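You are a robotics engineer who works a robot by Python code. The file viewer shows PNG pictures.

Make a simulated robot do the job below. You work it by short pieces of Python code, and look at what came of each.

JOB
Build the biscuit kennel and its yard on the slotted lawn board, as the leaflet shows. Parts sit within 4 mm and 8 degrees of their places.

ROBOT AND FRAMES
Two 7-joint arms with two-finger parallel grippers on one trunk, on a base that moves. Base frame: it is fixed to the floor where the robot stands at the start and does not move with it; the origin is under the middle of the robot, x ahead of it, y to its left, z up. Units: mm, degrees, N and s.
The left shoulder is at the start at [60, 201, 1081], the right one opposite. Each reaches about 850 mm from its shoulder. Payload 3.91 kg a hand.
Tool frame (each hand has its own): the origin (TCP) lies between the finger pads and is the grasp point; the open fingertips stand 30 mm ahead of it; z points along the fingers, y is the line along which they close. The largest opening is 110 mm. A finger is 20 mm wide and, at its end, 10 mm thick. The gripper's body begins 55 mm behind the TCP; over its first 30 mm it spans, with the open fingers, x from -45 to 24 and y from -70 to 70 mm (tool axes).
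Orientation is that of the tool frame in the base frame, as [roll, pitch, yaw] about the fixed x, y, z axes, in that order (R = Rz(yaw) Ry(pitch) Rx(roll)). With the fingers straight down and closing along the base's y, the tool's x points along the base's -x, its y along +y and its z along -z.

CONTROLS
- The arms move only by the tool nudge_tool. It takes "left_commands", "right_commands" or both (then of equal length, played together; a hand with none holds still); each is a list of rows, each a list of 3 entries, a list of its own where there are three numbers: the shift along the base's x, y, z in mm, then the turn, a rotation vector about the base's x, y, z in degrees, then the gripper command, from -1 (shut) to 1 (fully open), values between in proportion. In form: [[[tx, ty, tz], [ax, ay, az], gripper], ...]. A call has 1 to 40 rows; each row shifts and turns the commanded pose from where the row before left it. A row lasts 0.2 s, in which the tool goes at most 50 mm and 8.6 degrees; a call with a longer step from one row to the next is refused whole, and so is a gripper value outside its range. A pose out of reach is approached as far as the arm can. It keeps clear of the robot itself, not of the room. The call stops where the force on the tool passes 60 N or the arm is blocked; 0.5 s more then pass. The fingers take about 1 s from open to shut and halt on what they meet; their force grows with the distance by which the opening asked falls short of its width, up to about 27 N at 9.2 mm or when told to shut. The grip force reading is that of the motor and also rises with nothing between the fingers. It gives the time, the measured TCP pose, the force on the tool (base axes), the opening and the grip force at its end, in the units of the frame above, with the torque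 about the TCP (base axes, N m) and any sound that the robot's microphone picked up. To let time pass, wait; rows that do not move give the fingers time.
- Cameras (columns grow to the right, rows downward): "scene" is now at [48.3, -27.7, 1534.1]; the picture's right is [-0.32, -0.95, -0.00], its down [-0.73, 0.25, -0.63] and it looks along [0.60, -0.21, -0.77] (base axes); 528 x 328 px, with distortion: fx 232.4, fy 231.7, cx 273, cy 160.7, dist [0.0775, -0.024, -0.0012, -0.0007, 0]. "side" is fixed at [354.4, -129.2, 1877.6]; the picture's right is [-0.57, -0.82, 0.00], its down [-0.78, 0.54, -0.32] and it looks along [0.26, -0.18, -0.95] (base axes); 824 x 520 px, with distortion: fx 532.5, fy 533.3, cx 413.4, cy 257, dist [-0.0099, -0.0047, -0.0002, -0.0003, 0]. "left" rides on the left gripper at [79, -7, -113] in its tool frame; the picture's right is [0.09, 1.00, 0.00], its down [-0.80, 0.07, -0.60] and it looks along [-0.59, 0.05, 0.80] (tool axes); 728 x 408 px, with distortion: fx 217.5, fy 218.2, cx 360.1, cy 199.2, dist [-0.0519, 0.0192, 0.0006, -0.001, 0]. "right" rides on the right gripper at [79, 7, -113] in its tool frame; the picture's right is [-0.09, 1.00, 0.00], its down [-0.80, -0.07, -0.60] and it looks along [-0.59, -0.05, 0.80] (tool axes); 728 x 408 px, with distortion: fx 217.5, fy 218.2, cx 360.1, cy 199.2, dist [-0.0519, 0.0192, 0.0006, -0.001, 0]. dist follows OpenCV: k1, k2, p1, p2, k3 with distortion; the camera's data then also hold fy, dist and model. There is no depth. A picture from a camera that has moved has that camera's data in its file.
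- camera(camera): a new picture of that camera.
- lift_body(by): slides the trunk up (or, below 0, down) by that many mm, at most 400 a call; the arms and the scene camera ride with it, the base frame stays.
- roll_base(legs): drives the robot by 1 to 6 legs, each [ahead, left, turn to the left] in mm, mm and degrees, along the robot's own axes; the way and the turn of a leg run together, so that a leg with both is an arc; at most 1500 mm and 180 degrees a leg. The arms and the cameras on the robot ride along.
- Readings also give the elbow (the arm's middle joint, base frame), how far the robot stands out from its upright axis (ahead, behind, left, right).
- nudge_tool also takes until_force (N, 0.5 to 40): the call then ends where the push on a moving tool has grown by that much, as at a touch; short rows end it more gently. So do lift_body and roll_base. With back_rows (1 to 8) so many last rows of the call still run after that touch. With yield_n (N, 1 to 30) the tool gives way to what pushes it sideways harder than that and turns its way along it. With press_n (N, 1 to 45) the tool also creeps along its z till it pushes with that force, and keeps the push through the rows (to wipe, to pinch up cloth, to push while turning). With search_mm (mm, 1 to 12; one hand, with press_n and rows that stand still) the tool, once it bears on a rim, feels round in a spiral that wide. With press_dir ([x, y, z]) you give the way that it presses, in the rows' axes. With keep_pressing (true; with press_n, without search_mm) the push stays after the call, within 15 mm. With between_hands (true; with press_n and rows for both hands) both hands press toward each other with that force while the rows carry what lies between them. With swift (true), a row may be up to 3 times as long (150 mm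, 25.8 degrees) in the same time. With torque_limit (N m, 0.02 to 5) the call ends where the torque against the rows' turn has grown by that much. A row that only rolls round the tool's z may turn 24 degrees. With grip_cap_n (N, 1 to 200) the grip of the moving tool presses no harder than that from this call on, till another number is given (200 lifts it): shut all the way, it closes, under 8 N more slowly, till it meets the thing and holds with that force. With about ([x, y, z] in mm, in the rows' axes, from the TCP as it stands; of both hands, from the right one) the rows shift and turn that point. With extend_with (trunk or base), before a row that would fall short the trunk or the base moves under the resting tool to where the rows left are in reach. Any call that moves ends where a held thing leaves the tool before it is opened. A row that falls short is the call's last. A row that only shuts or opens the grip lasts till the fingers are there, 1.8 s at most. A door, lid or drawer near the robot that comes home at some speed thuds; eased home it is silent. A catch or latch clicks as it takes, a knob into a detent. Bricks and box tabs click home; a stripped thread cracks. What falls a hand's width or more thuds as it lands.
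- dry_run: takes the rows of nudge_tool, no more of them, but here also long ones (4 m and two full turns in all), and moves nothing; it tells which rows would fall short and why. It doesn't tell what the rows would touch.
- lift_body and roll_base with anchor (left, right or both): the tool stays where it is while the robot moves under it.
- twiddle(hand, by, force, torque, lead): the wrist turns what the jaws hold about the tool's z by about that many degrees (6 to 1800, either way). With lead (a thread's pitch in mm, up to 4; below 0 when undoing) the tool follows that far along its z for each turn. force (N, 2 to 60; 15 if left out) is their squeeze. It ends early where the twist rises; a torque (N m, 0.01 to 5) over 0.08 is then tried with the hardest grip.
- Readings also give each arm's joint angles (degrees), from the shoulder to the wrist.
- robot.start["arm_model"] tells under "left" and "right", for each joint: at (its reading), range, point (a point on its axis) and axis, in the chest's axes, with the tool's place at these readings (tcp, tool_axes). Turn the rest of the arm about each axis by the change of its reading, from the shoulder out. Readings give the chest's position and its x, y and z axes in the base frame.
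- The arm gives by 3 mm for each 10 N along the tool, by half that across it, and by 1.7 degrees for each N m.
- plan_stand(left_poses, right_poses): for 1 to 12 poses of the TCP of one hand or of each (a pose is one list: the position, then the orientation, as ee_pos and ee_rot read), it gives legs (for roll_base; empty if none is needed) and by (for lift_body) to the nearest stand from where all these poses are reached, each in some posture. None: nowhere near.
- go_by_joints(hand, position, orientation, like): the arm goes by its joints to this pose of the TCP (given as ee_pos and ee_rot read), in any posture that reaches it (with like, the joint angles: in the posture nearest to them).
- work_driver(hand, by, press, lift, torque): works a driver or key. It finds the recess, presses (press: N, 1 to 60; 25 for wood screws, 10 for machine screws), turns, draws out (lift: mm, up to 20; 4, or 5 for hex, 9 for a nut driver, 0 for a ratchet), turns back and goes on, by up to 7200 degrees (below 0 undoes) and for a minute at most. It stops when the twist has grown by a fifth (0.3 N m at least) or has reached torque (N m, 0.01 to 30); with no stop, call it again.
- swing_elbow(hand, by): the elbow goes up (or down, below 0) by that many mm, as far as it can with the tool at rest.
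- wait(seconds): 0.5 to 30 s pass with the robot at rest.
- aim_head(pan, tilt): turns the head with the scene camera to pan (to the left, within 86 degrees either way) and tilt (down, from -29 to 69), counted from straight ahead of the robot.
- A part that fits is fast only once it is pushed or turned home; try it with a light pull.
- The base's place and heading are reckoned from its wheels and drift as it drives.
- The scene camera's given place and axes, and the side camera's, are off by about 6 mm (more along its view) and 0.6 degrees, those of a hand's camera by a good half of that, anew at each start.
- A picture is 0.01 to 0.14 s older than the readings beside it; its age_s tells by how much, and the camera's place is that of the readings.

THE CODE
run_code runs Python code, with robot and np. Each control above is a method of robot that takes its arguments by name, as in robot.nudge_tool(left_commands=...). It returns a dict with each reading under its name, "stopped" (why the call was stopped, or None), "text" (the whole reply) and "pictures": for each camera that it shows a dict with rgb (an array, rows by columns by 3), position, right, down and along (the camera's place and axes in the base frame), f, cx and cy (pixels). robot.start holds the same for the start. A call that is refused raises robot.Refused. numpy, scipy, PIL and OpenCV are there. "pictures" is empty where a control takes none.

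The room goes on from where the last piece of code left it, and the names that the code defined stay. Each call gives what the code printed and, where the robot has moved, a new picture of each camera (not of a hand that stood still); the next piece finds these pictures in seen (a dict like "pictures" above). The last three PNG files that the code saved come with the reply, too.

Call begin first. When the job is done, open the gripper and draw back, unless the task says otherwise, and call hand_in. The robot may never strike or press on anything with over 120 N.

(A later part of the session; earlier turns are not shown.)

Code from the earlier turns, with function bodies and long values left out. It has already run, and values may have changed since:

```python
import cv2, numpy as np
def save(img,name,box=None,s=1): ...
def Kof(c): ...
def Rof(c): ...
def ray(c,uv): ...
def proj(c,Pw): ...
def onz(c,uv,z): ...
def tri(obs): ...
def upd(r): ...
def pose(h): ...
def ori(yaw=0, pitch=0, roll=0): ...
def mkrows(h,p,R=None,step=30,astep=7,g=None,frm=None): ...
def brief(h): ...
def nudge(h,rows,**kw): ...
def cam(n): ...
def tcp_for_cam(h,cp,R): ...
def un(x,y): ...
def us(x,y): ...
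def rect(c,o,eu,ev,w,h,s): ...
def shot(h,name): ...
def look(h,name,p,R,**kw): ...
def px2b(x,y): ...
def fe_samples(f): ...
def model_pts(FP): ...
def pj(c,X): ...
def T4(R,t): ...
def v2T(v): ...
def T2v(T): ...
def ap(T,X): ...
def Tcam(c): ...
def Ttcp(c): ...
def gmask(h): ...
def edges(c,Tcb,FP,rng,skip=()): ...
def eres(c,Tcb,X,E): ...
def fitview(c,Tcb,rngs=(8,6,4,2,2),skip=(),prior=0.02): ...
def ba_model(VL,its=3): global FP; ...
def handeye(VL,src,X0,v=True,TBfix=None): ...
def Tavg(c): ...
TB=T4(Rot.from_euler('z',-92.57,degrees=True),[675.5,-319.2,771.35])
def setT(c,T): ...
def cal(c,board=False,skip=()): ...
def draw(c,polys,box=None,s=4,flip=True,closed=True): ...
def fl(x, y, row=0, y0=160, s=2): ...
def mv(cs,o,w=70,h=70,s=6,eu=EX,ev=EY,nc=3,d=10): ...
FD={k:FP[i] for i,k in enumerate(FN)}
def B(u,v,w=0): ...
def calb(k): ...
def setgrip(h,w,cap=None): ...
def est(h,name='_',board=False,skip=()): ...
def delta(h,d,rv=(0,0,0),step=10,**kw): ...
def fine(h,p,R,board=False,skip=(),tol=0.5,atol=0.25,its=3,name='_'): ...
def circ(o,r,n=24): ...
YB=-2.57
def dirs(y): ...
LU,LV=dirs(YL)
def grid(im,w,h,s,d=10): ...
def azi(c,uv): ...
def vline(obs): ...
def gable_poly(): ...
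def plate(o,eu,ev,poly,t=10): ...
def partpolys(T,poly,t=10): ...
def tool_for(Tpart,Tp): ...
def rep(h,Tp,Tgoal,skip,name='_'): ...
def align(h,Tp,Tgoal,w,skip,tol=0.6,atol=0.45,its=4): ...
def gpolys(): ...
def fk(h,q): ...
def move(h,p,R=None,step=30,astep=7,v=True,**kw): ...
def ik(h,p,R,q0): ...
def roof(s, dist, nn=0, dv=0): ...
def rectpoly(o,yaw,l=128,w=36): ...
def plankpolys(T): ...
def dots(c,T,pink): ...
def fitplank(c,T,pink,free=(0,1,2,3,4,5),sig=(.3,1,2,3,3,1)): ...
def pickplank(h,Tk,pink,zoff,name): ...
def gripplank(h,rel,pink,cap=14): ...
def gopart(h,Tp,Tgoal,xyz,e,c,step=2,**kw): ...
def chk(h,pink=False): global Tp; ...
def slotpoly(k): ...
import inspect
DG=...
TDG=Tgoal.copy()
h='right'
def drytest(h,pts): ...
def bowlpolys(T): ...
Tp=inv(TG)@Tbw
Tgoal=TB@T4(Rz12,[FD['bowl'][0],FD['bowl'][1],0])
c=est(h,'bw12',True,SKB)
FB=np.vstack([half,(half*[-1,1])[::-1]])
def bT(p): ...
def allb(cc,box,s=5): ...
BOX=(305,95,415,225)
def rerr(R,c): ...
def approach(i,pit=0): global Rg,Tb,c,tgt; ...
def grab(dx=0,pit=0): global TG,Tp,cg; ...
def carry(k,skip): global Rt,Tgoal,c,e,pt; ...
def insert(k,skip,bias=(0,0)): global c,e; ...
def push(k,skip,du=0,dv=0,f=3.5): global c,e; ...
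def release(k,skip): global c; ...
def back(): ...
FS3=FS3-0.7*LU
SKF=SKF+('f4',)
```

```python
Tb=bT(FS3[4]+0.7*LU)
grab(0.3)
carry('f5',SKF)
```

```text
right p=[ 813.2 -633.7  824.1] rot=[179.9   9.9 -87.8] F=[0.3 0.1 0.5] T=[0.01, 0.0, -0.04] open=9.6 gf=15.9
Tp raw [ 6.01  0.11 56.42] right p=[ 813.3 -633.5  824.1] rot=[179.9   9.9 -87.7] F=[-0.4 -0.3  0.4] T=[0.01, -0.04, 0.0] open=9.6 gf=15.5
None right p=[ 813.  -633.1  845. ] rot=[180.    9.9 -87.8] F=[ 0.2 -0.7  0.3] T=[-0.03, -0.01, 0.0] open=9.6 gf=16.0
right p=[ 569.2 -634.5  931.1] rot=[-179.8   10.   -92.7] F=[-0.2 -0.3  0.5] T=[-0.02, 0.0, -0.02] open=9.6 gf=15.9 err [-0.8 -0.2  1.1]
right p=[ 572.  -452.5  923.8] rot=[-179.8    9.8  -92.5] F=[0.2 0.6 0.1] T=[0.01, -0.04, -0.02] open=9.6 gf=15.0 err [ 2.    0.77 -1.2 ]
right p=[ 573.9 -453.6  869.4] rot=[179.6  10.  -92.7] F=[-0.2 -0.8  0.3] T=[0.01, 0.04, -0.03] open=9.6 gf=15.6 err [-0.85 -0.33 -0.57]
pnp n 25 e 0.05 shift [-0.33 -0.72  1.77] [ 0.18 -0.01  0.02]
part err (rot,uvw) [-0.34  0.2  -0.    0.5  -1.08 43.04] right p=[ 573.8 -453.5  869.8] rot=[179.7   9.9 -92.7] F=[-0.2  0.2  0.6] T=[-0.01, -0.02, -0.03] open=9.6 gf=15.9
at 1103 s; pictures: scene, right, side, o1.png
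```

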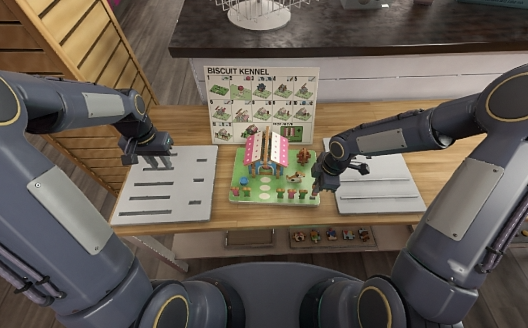

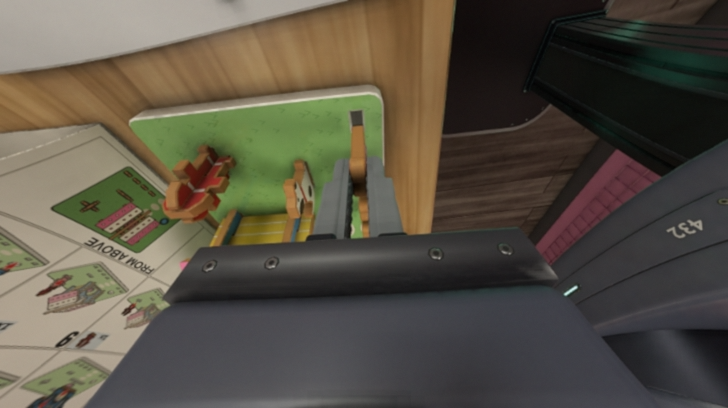

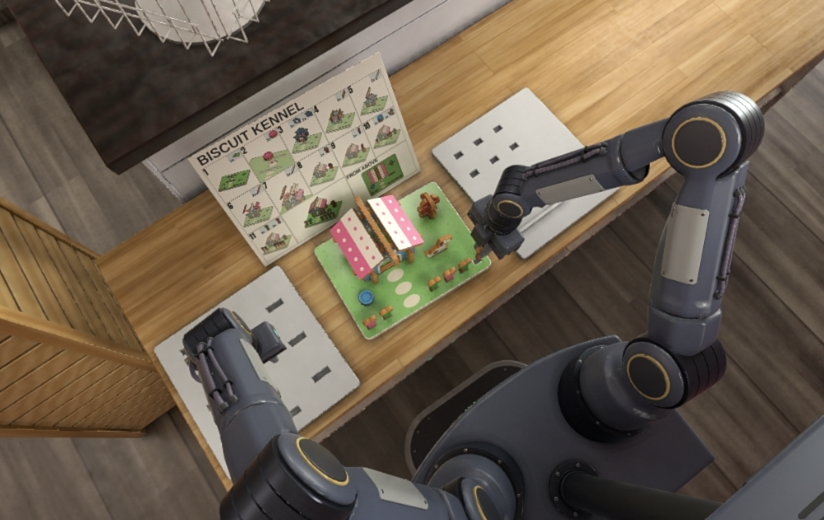

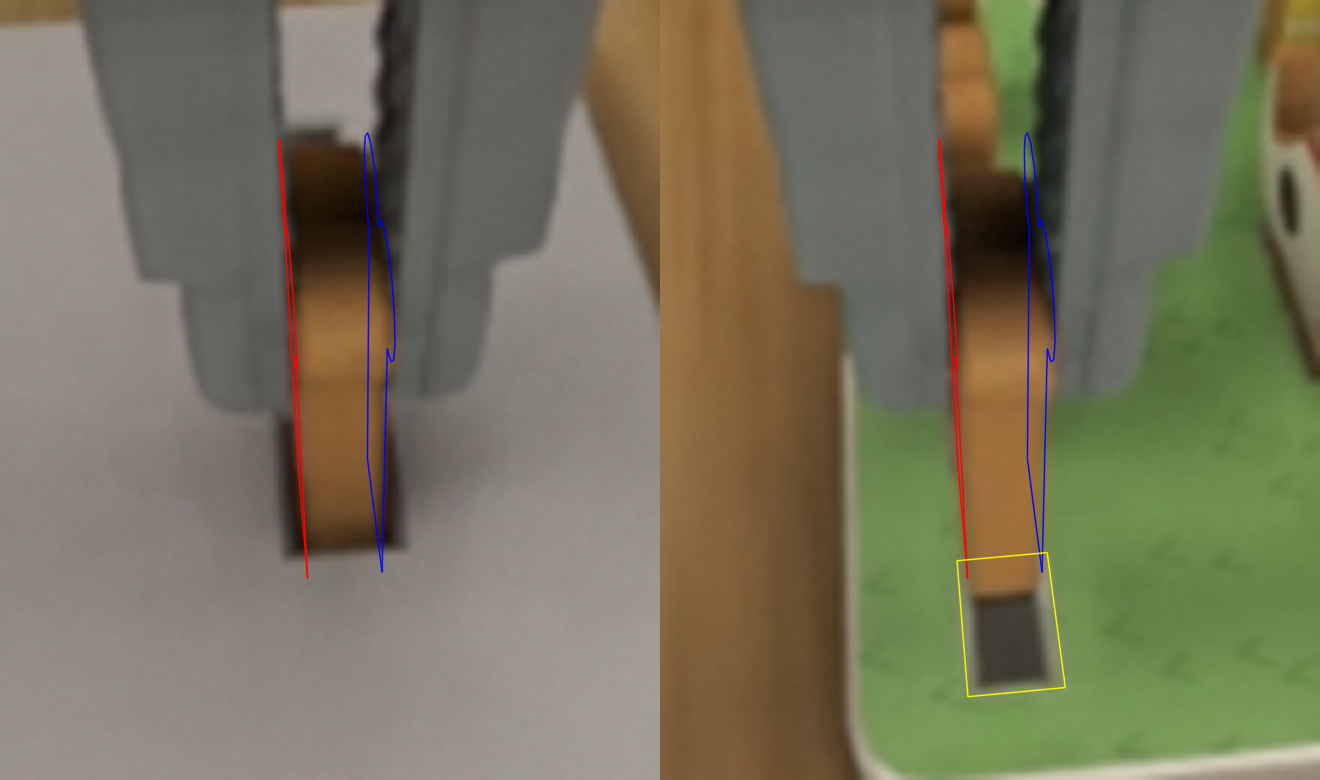

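```python
c2=est(h,'fc1',True,SKF);print(brief(h))
Tq=Tp@T4(np.eye(3),[0,0,-3.8])
save(np.hstack([draw(cc,partpolys(cc['Tt']@Tq,FB)+[slotpoly('f5')],box=BOX,s=6) for cc in (c,c2)]),'o1.png')
sc=robot.camera(camera='scene')['pictures']['scene']['rgb'];sd=robot.camera(camera='side')['pictures']['side']['rgb']
save(sc,'o2.png',box=(270,150,350,215),s=10)
```

```text
pnp n 25 e 0.09 shift [-0.44 -0.96  2.23] [ 0.14 -0.01  0.04]
right p=[ 573.9 -453.5  869.9] rot=[179.7   9.9 -92.7] F=[ 0.  -0.6 -0.7] T=[-0.01, 0.02, 0.01] open=9.6 gf=15.8
at 1103 s; pictures: scene, side, o1.png, o2.png
```

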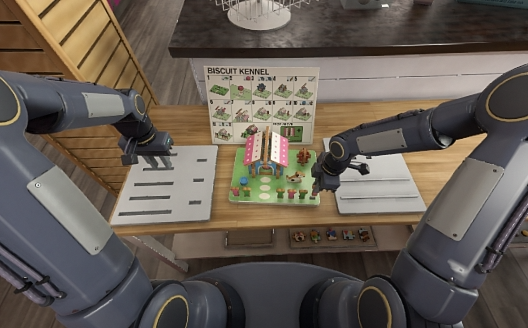

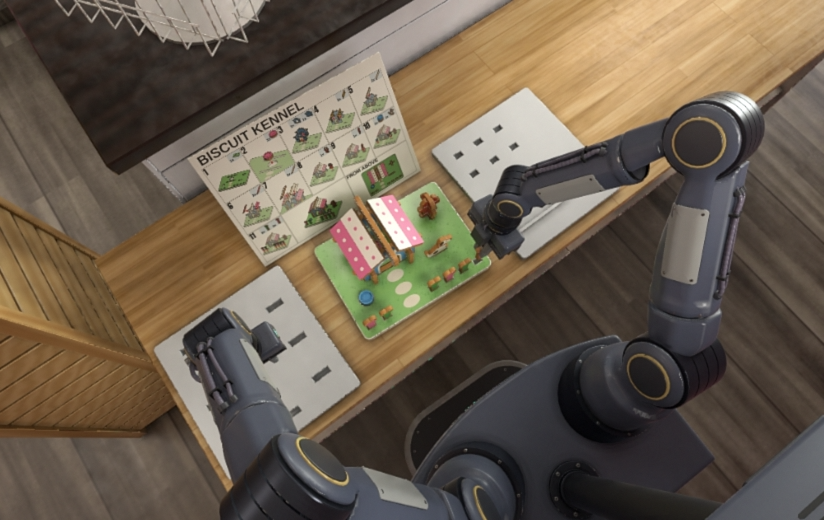

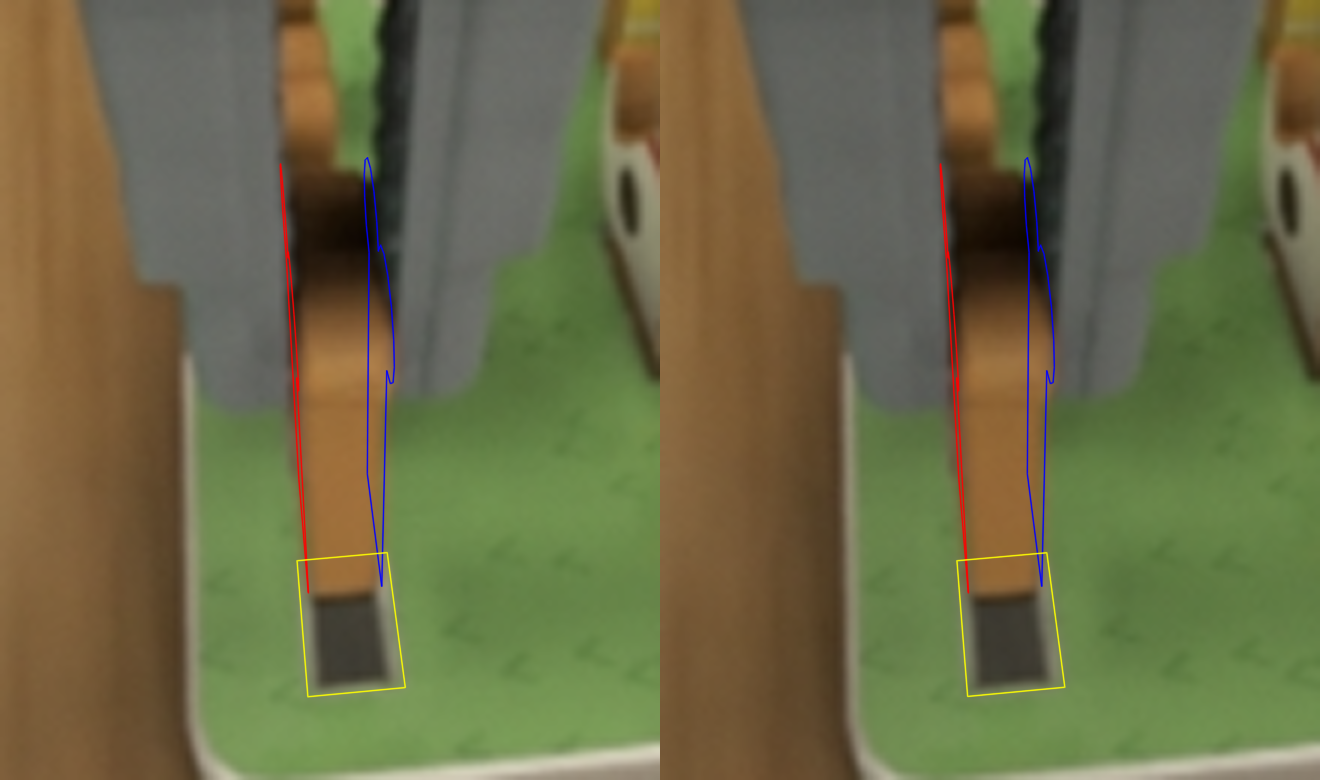

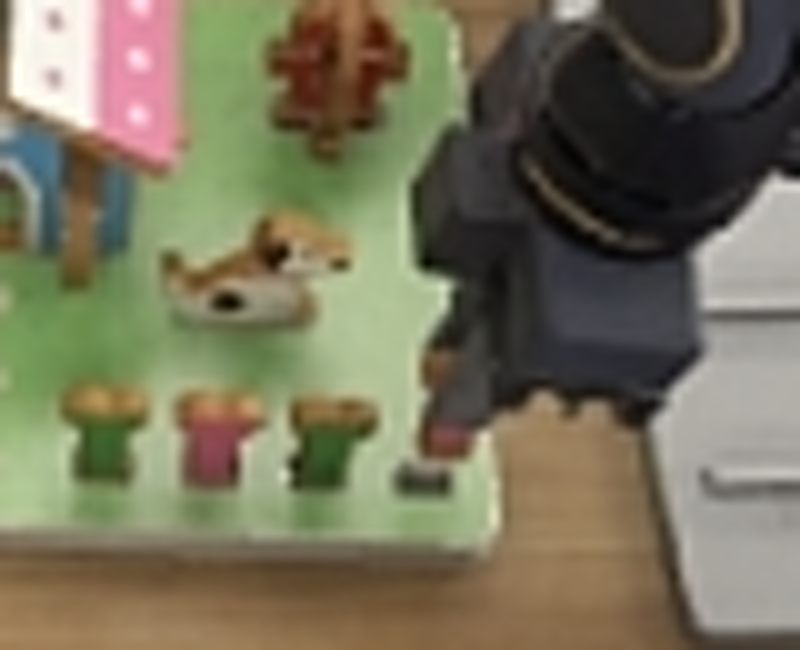

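```python
Tp=Tp@T4(np.eye(3),[0.4,0,-4.3])
pt,Rt=tool_for(Tgoal,Tp)
c,e=rep(h,Tp,Tgoal,SKF+('f5',),'fc2')
insert('f5',SKF,(0.0,0.2))
```

```text
pnp n 7 e 9 shift [-0. -0.  0.] [-0.  0. -0.]
part err (rot,uvw) [-0.34  0.02 -0.03  0.33 -0.74 37.01] right p=[ 573.8 -453.5  869.9] rot=[179.7   9.9 -92.7] F=[-0.5 -0.4  0. ] T=[-0.02, 0.02, 0.0] open=9.6 gf=15.5
None
pnp n 0 e 9 shift [-0. -0. -0.] [ 0. -0. -0.]
part err (rot,uvw) [ 0.07 -0.   -0.02 -0.64 -0.03 17.04] right p=[ 574.8 -452.3  848.3] rot=[-179.9    9.8  -92.6] F=[ 0.5 -0.1 -0.1] T=[-0.01, 0.01, 0.02] open=9.6 gf=15.9
STOPPED: stopped in row 14 (right hand): the force on the tool changed by as much as was asked; the commanded pose now lies on the row's line, as far along as the tool got
stopped in row 14 (right hand): the forc
pnp n 0 e 9 shift [ 0.  0. -0.] [ 0. -0. -0.]
part err (rot,uvw) [ 0.06 -0.02 -0.04 -0.56 -0.64  0.1 ] right p=[ 574.5 -452.5  832.1] rot=[-179.9    9.8  -92.6] F=[1.3 0.1 1.5] T=[0.03, -0.02, 0.03] open=9.6 gf=15.6
at 1110 s; pictures: scene, right, side, o1.png
```

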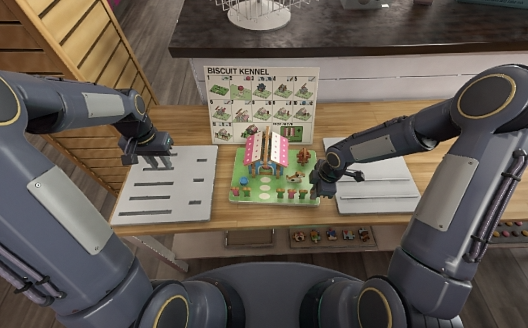

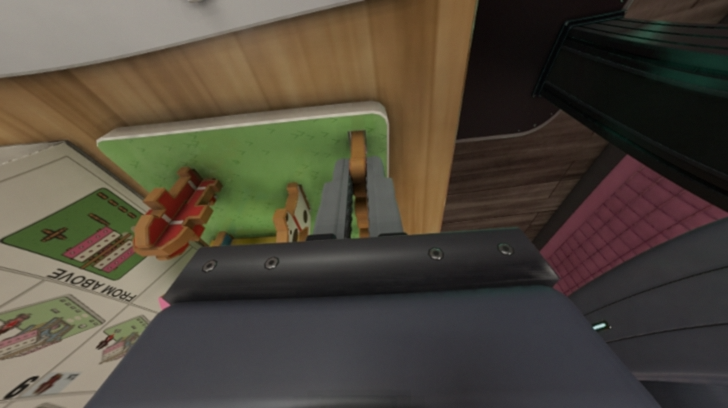

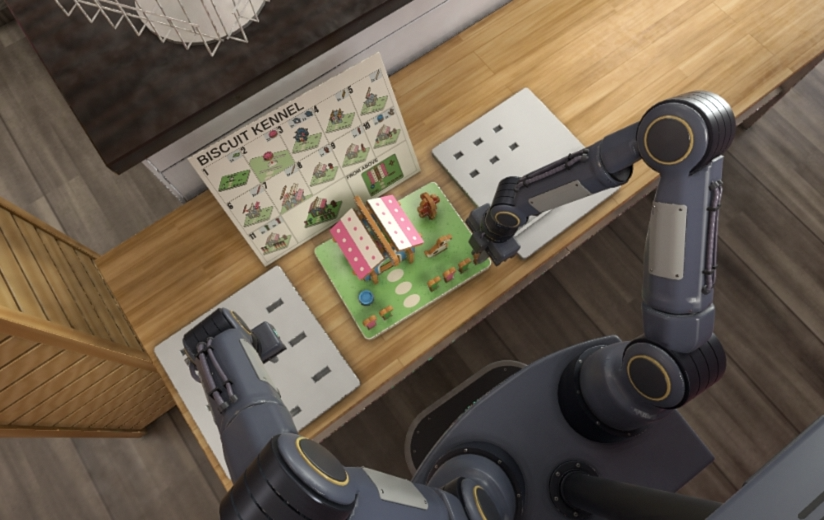

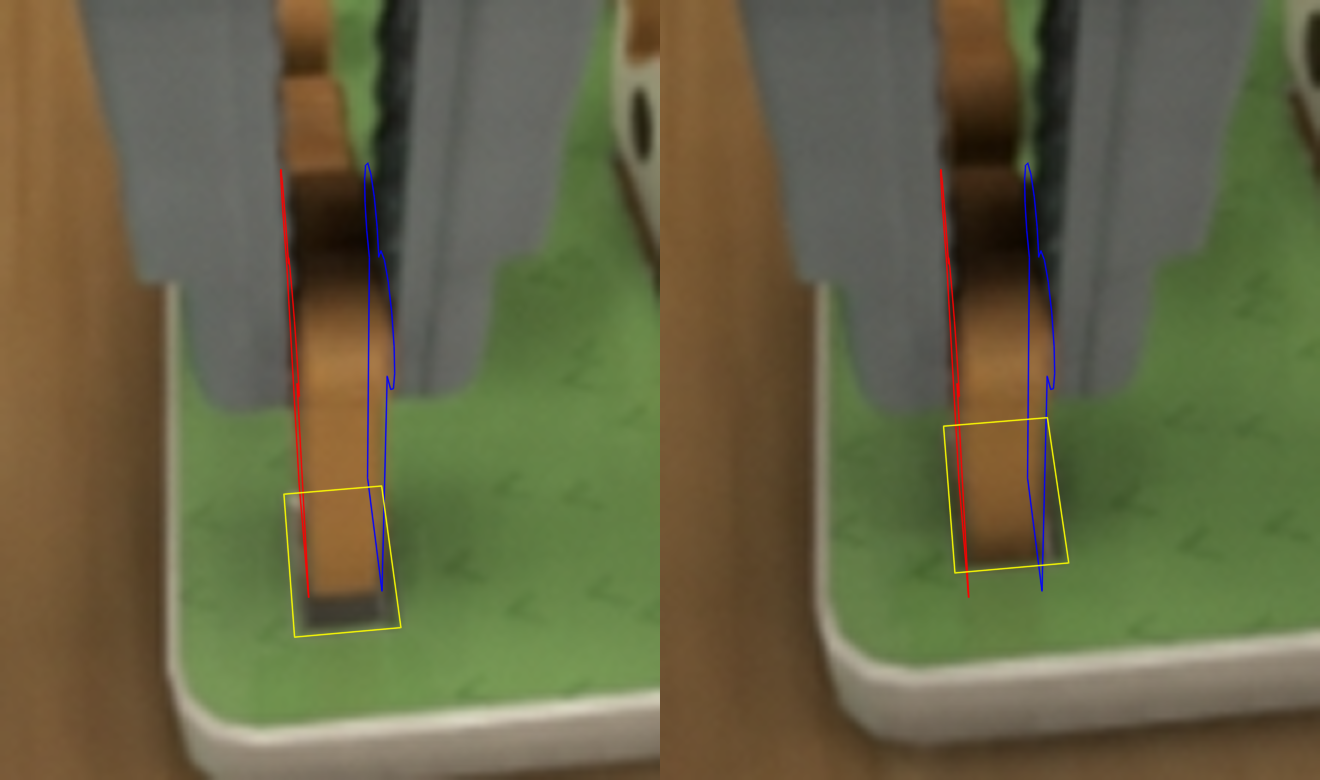

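```python
release('f5',SKF);SKF=SKF+('f5',)
move(h,[560,-480,930],ori(YB,10),step=25)
Rv=ori(YB,25)
move(h,B(78,-125,105),Rv,step=15)
cv0=est(h,'v0')
move(h,B(-10,-125,105),Rv,step=15)
cv1=est(h,'v1')
move(h,B(-110,-125,105),Rv,step=15)
cv2_=est(h,'v2')
def fence(k): return partpolys(TB@T4(np.eye(3),[FD[k][0],FD[k][1],0]),np.maximum(FB,[-99,0]))
def over(cc,pol,box,s):
    o=cv2.resize(cc['rgb'][box[1]:box[3],box[0]:box[2]],None,fx=s,fy=s,interpolation=cv2.INTER_CUBIC)
    for i,p in enumerate(pol):
        q=((proj(cc,p)-box[:2]+.5)*s-.5)
        cv2.polylines(o,[(q*16).round().astype(np.int32)],True,[(255,255,0),(0,0,255)][i%2],1,cv2.LINE_AA,4)
    return o[::-1,::-1].copy()
pol=sum([fence('f%d'%i) for i in range(6)],[])+partpolys(TDG,np.maximum(DG,[-99,0]))
save(over(cv0,pol,(230,60,490,240),5),'o1.png');save(over(cv2_,pol,(230,60,490,240),5),'o3.png')
save(cv1['rgb'][::-1,::-1].copy(),'o2.png',box=(114,130,614,408),s=3)
```

```text
right p=[ 574.3 -452.2  832.6] rot=[-179.9    9.8  -92.6] F=[-0.9  0.   0.1] T=[-0.01, 0.01, 0.01] open=29.4 gf=0.0
None
pnp n 39 e 0.14 shift [-0.43 -1.79  1.36] [-0.05 -0.02  0.04]
right p=[ 571.6 -460.5  924. ] rot=[-179.9    9.8  -92.6] F=[-0.4 -0.4  1.1] T=[0.01, 0.0, -0.01] open=29.4 gf=0.0 err [ 1.6 -1.3 -1. ]
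right p=[ 558.8 -479.5  931.1] rot=[179.8  10.2 177.5] F=[ 0.3 -0.6  0.2] T=[0.04, 0.01, -0.03] open=29.4 gf=0.1 err [-1.2  0.5  1.1]
right p=[ 546.6 -390.1  876. ] rot=[179.9  25.  177.3] F=[0.2 0.2 0.2] T=[0.02, 0.03, 0.0] open=29.4 gf=0.0 err [-0.53  1.42 -0.35]
right p=[ 551.8 -305.2  876.2] rot=[179.9  25.  177.3] F=[ 0.   0.3 -0.4] T=[-0.02, -0.02, 0.0] open=29.4 gf=0.1 err [ 0.73 -1.59 -0.15]
right p=[ 551.5 -202.5  874.9] rot=[179.9  25.  177.3] F=[ 0.5 -0.3 -0.1] T=[0.0, -0.01, 0.02] open=29.4 gf=0.0 err [-4.06  1.21 -1.45]
at 1125 s; pictures: scene, right, side, o1.png, o3.png, o2.png
```

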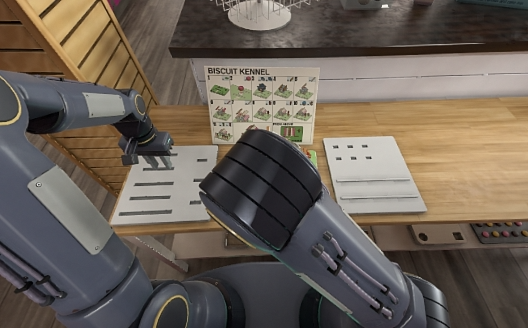

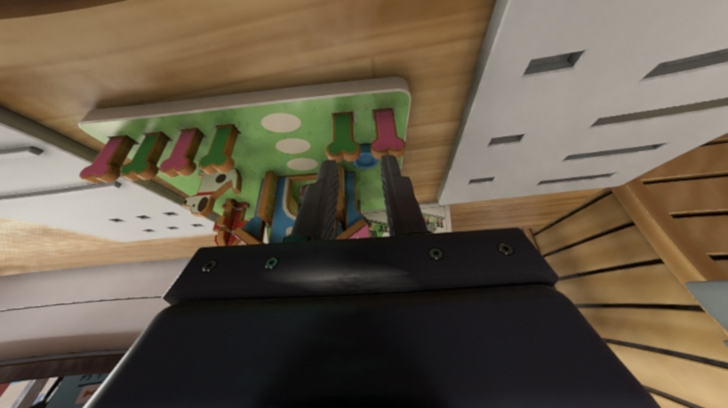

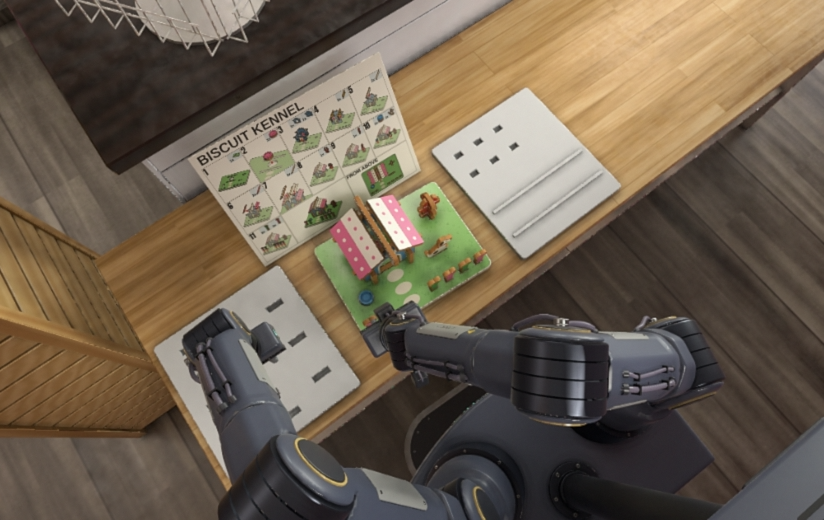

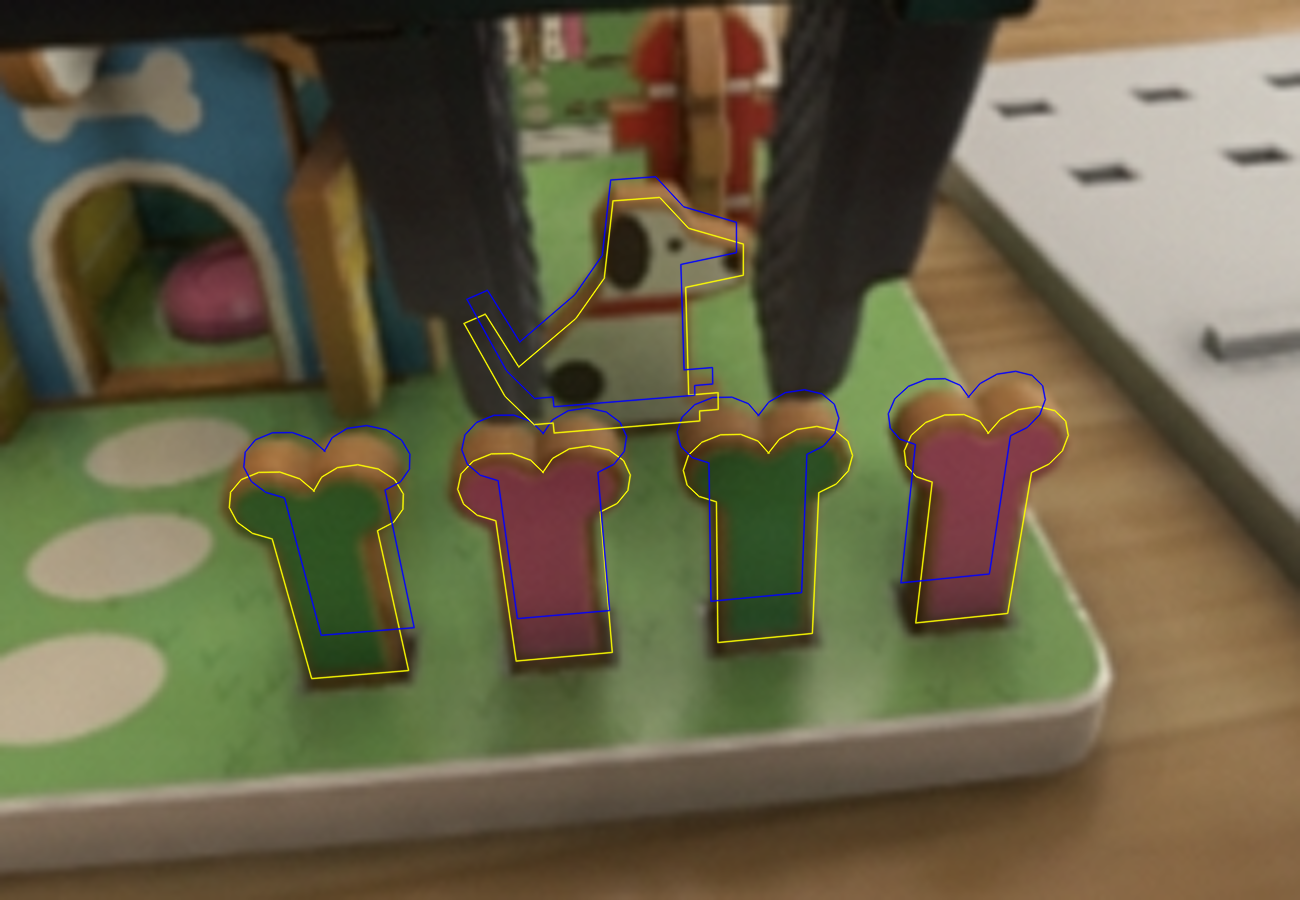

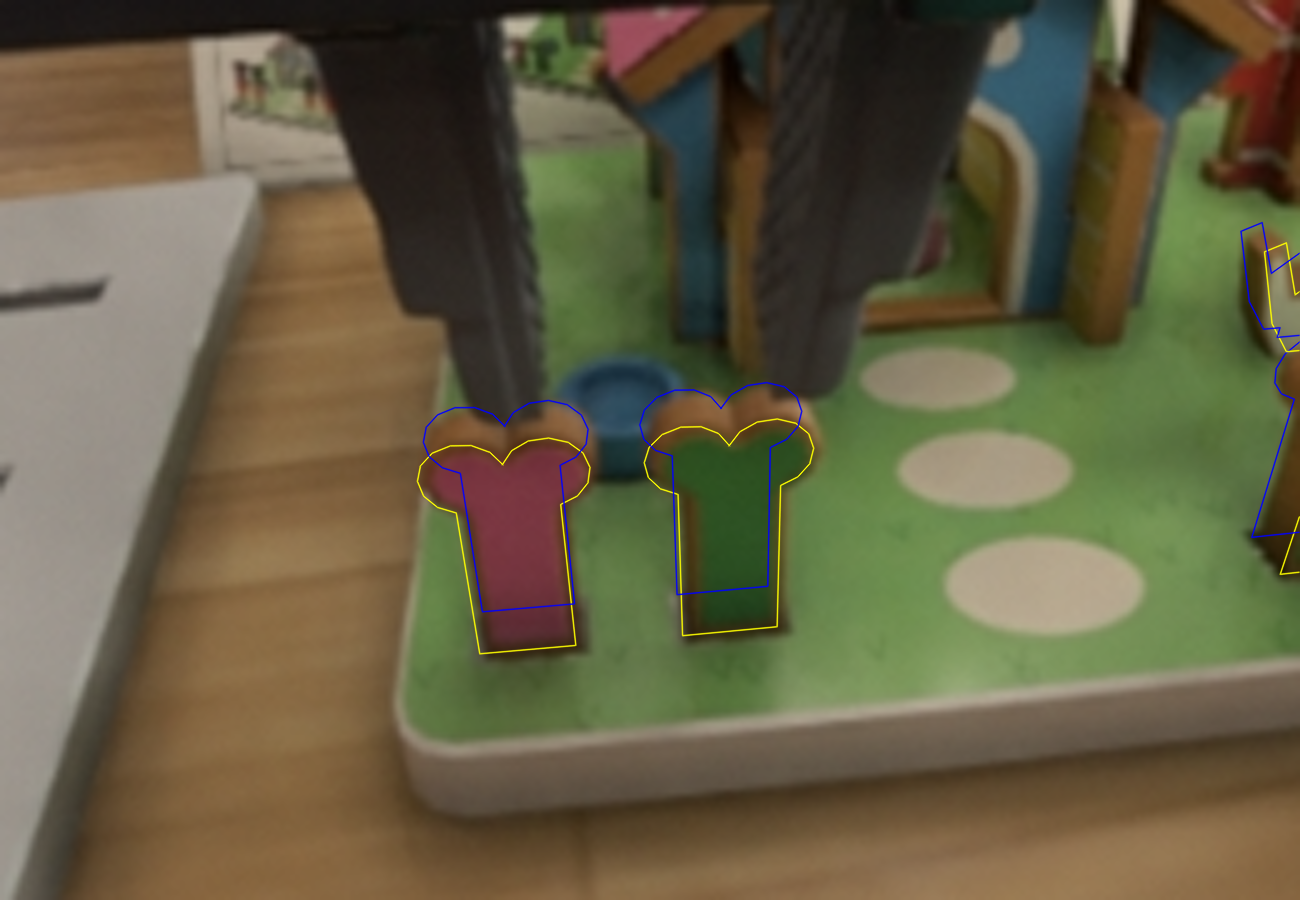

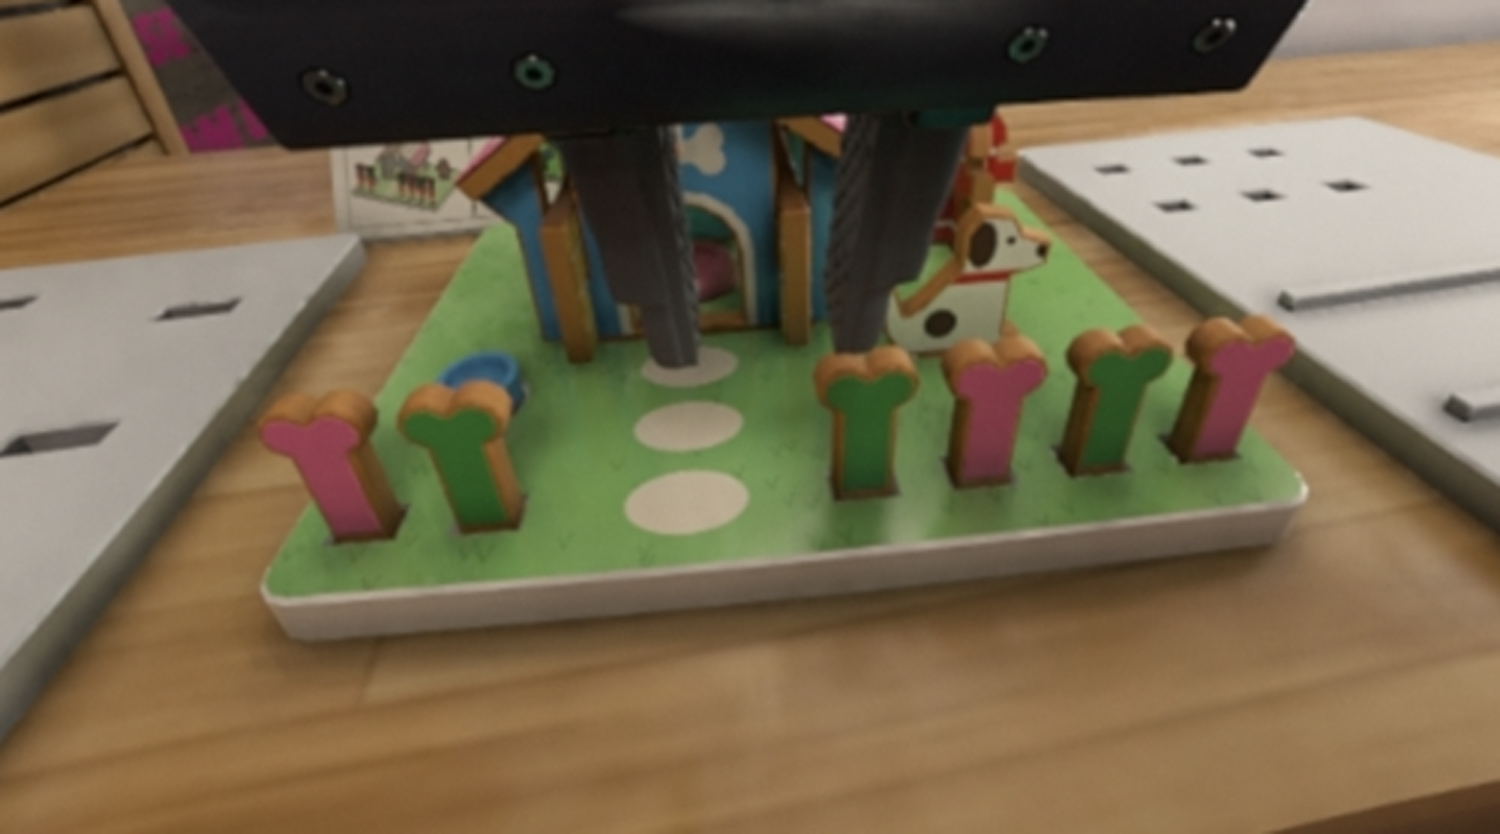

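```python
move(h,[530,-210,960],ori(YB,15),step=20)
move(h,[560,-620,980],ori(0,0),step=30)
setgrip(h,100)
h='left';setgrip(h,100)
move(h,[680,-100,990],ori(0,20),step=20)
move(h,[775,-140,945],ori(0,25),step=12)
cl0=est(h,'l0')
save(cl0['rgb'][::-1,::-1].copy(),'o1.png',box=(230,150,630,320),s=4)
move(h,[700,-150,1010],ori(0,5),step=15)
move(h,[735,-285,1020],ori(YB,0),step=20)
cl1=est(h,'l1')
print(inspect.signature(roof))
save(cl1['rgb'][::-1,::-1].copy(),'o2.png',box=(164,160,564,400),s=4)
```

```text
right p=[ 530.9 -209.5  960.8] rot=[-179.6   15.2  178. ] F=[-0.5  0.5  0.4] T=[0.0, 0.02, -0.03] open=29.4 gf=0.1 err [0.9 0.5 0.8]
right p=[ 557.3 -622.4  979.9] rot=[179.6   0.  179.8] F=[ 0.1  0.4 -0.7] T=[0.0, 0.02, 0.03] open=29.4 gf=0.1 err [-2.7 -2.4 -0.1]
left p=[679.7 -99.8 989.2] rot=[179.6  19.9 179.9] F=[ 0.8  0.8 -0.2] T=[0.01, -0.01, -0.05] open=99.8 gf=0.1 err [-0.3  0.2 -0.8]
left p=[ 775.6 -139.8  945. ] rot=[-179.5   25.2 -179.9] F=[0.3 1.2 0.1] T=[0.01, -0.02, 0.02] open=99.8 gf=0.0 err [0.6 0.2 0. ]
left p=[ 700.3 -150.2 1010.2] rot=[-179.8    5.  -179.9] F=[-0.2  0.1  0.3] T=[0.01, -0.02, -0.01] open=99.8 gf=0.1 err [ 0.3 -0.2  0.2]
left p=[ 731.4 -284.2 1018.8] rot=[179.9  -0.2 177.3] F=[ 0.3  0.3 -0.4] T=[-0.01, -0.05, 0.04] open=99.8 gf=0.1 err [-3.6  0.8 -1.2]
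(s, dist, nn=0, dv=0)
at 1142 s; pictures: scene, right, left, side, o1.png, o2.png
```

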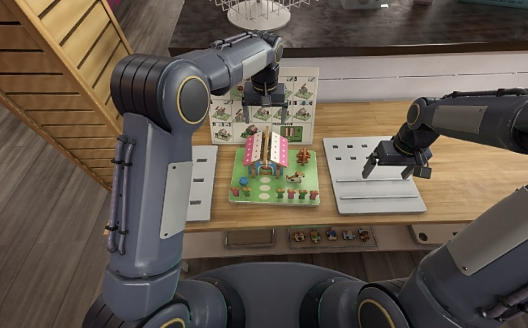

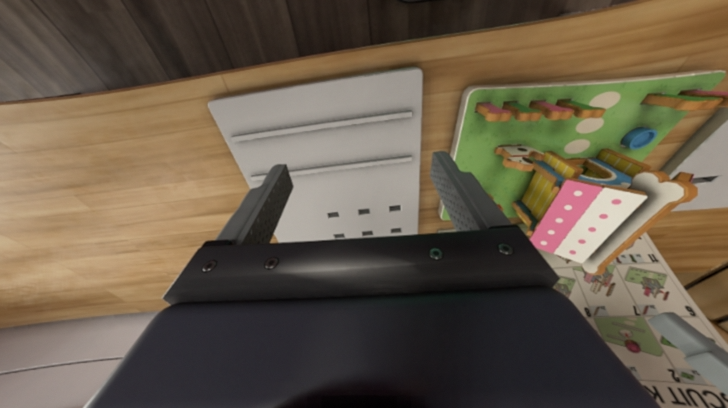

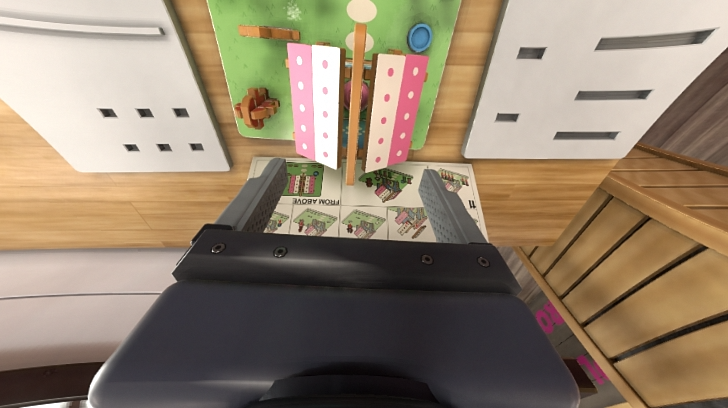

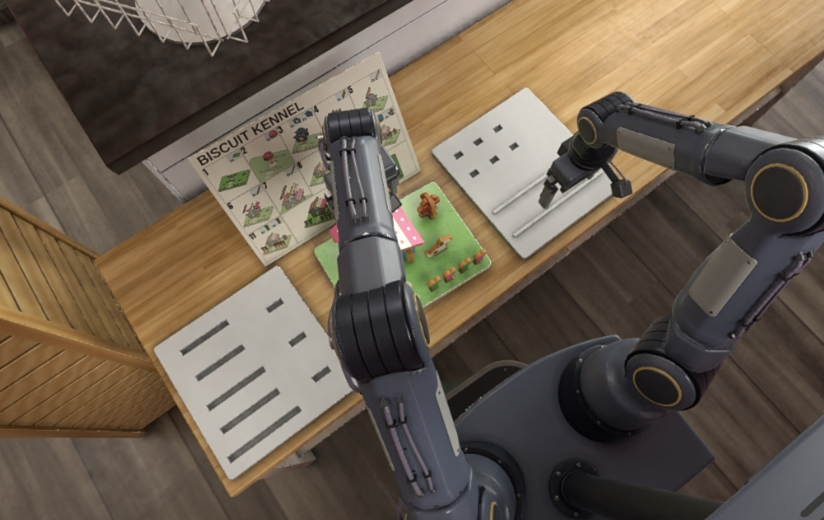

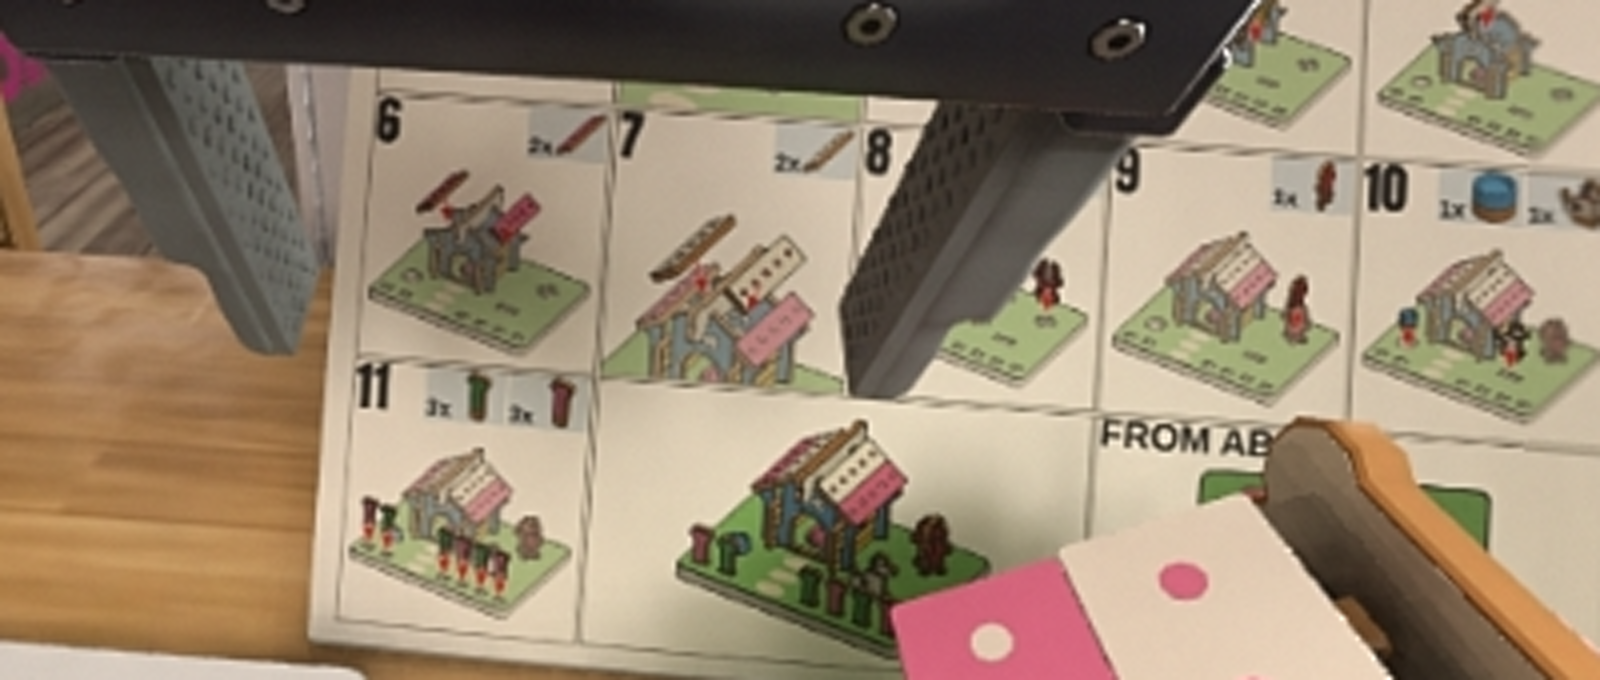

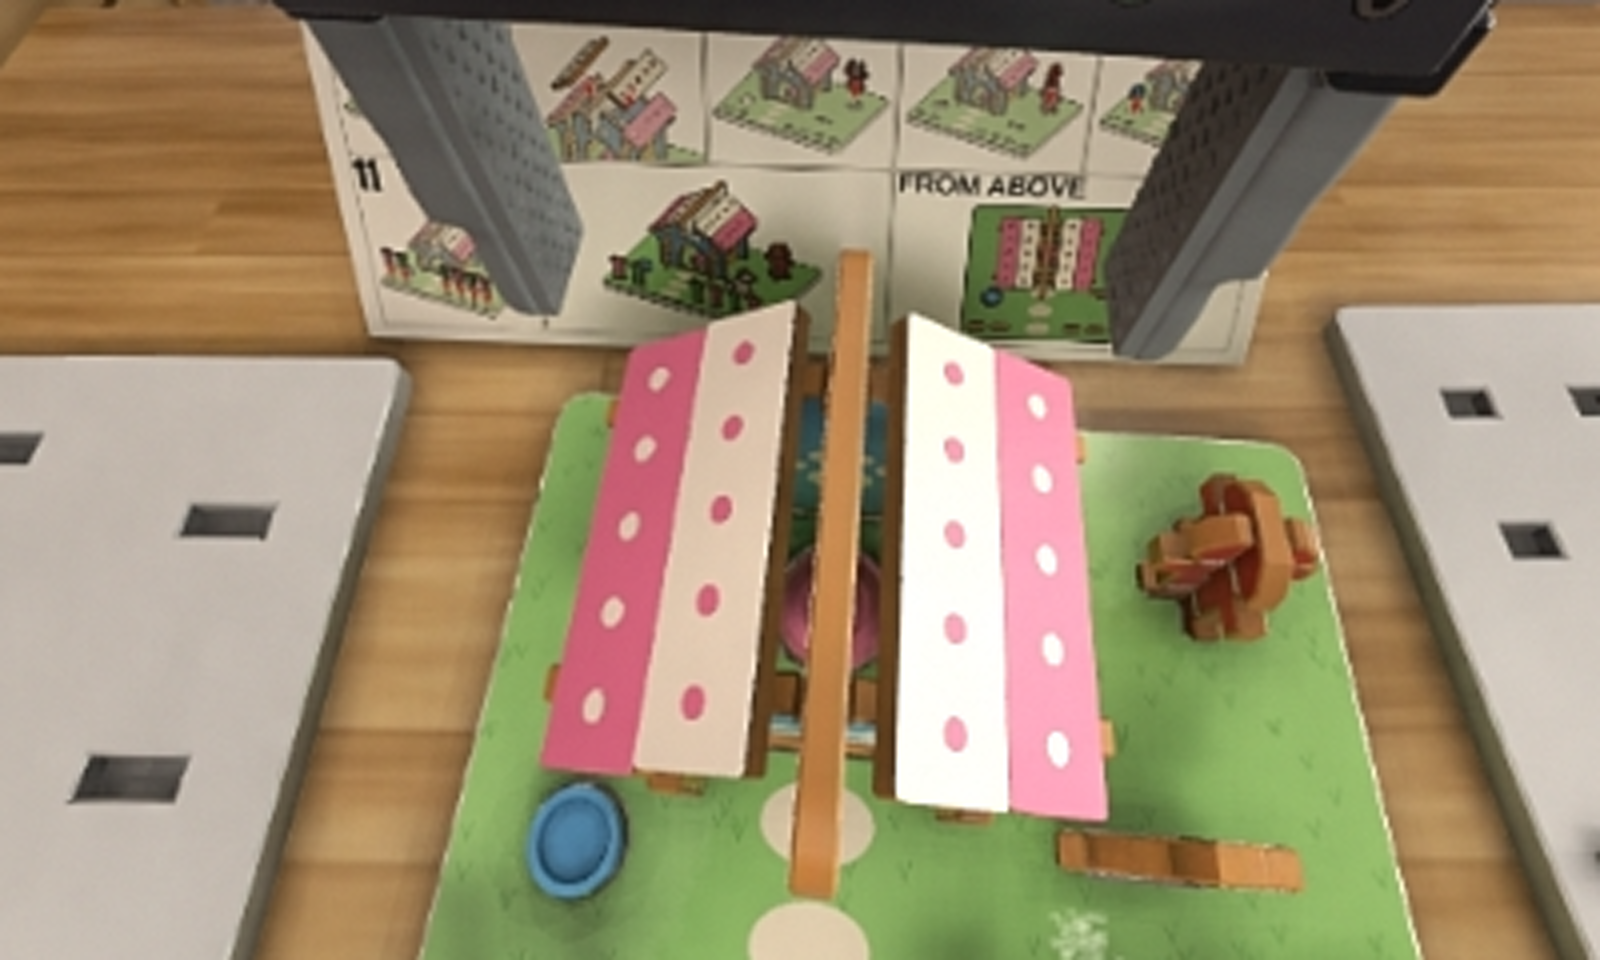

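```python
move(h,[620,-120,1040],ori(0,0),step=25)
move(h,[540,60,1020],ori(0,0),step=25)
h='right';move(h,[530,-680,1020],ori(0,0),step=25)
robot.wait(seconds=3)
sd=robot.camera(camera='side')['pictures']['side']['rgb'];sc=robot.camera(camera='scene')['pictures']['scene']['rgb']
save(sd,'o1.png',box=(290,160,510,350),s=5);save(sc,'o2.png',box=(200,110,350,215),s=7)
print(brief('left'));print(brief('right'))
```

```text
left p=[ 622.4 -122.7 1041. ] rot=[-179.7    0.2 -180. ] F=[ 0.6  0.4 -0.8] T=[0.0, -0.01, -0.02] open=99.8 gf=0.0 err [ 2.4 -2.7  1. ]
left p=[ 539.5   62.9 1021.2] rot=[ 179.7   -0.1 -179.9] F=[-0.1  0.   0.6] T=[0.0, -0.02, 0.04] open=99.8 gf=0.0 err [-0.5  2.9  1.2]
right p=[ 531.6 -679.9 1023.5] rot=[-179.9   -0.1 -179.8] F=[ 0.1 -0.6  0.5] T=[0.01, -0.01, 0.02] open=99.7 gf=0.1 err [1.6 0.1 3.5]
left p=[ 539.7   62.6 1021.1] rot=[ 179.6   -0.2 -179.9] F=[ 0.  -0.9  0. ] T=[-0.04, -0.01, 0.01] open=99.8 gf=0.0
right p=[ 531.6 -679.9 1023.5] rot=[-179.9   -0.1 -179.8] F=[ 0.1 -0.6  0.5] T=[0.01, -0.01, 0.02] open=99.7 gf=0.1
at 1150 s; pictures: scene, right, left, side, o1.png, o2.png
```

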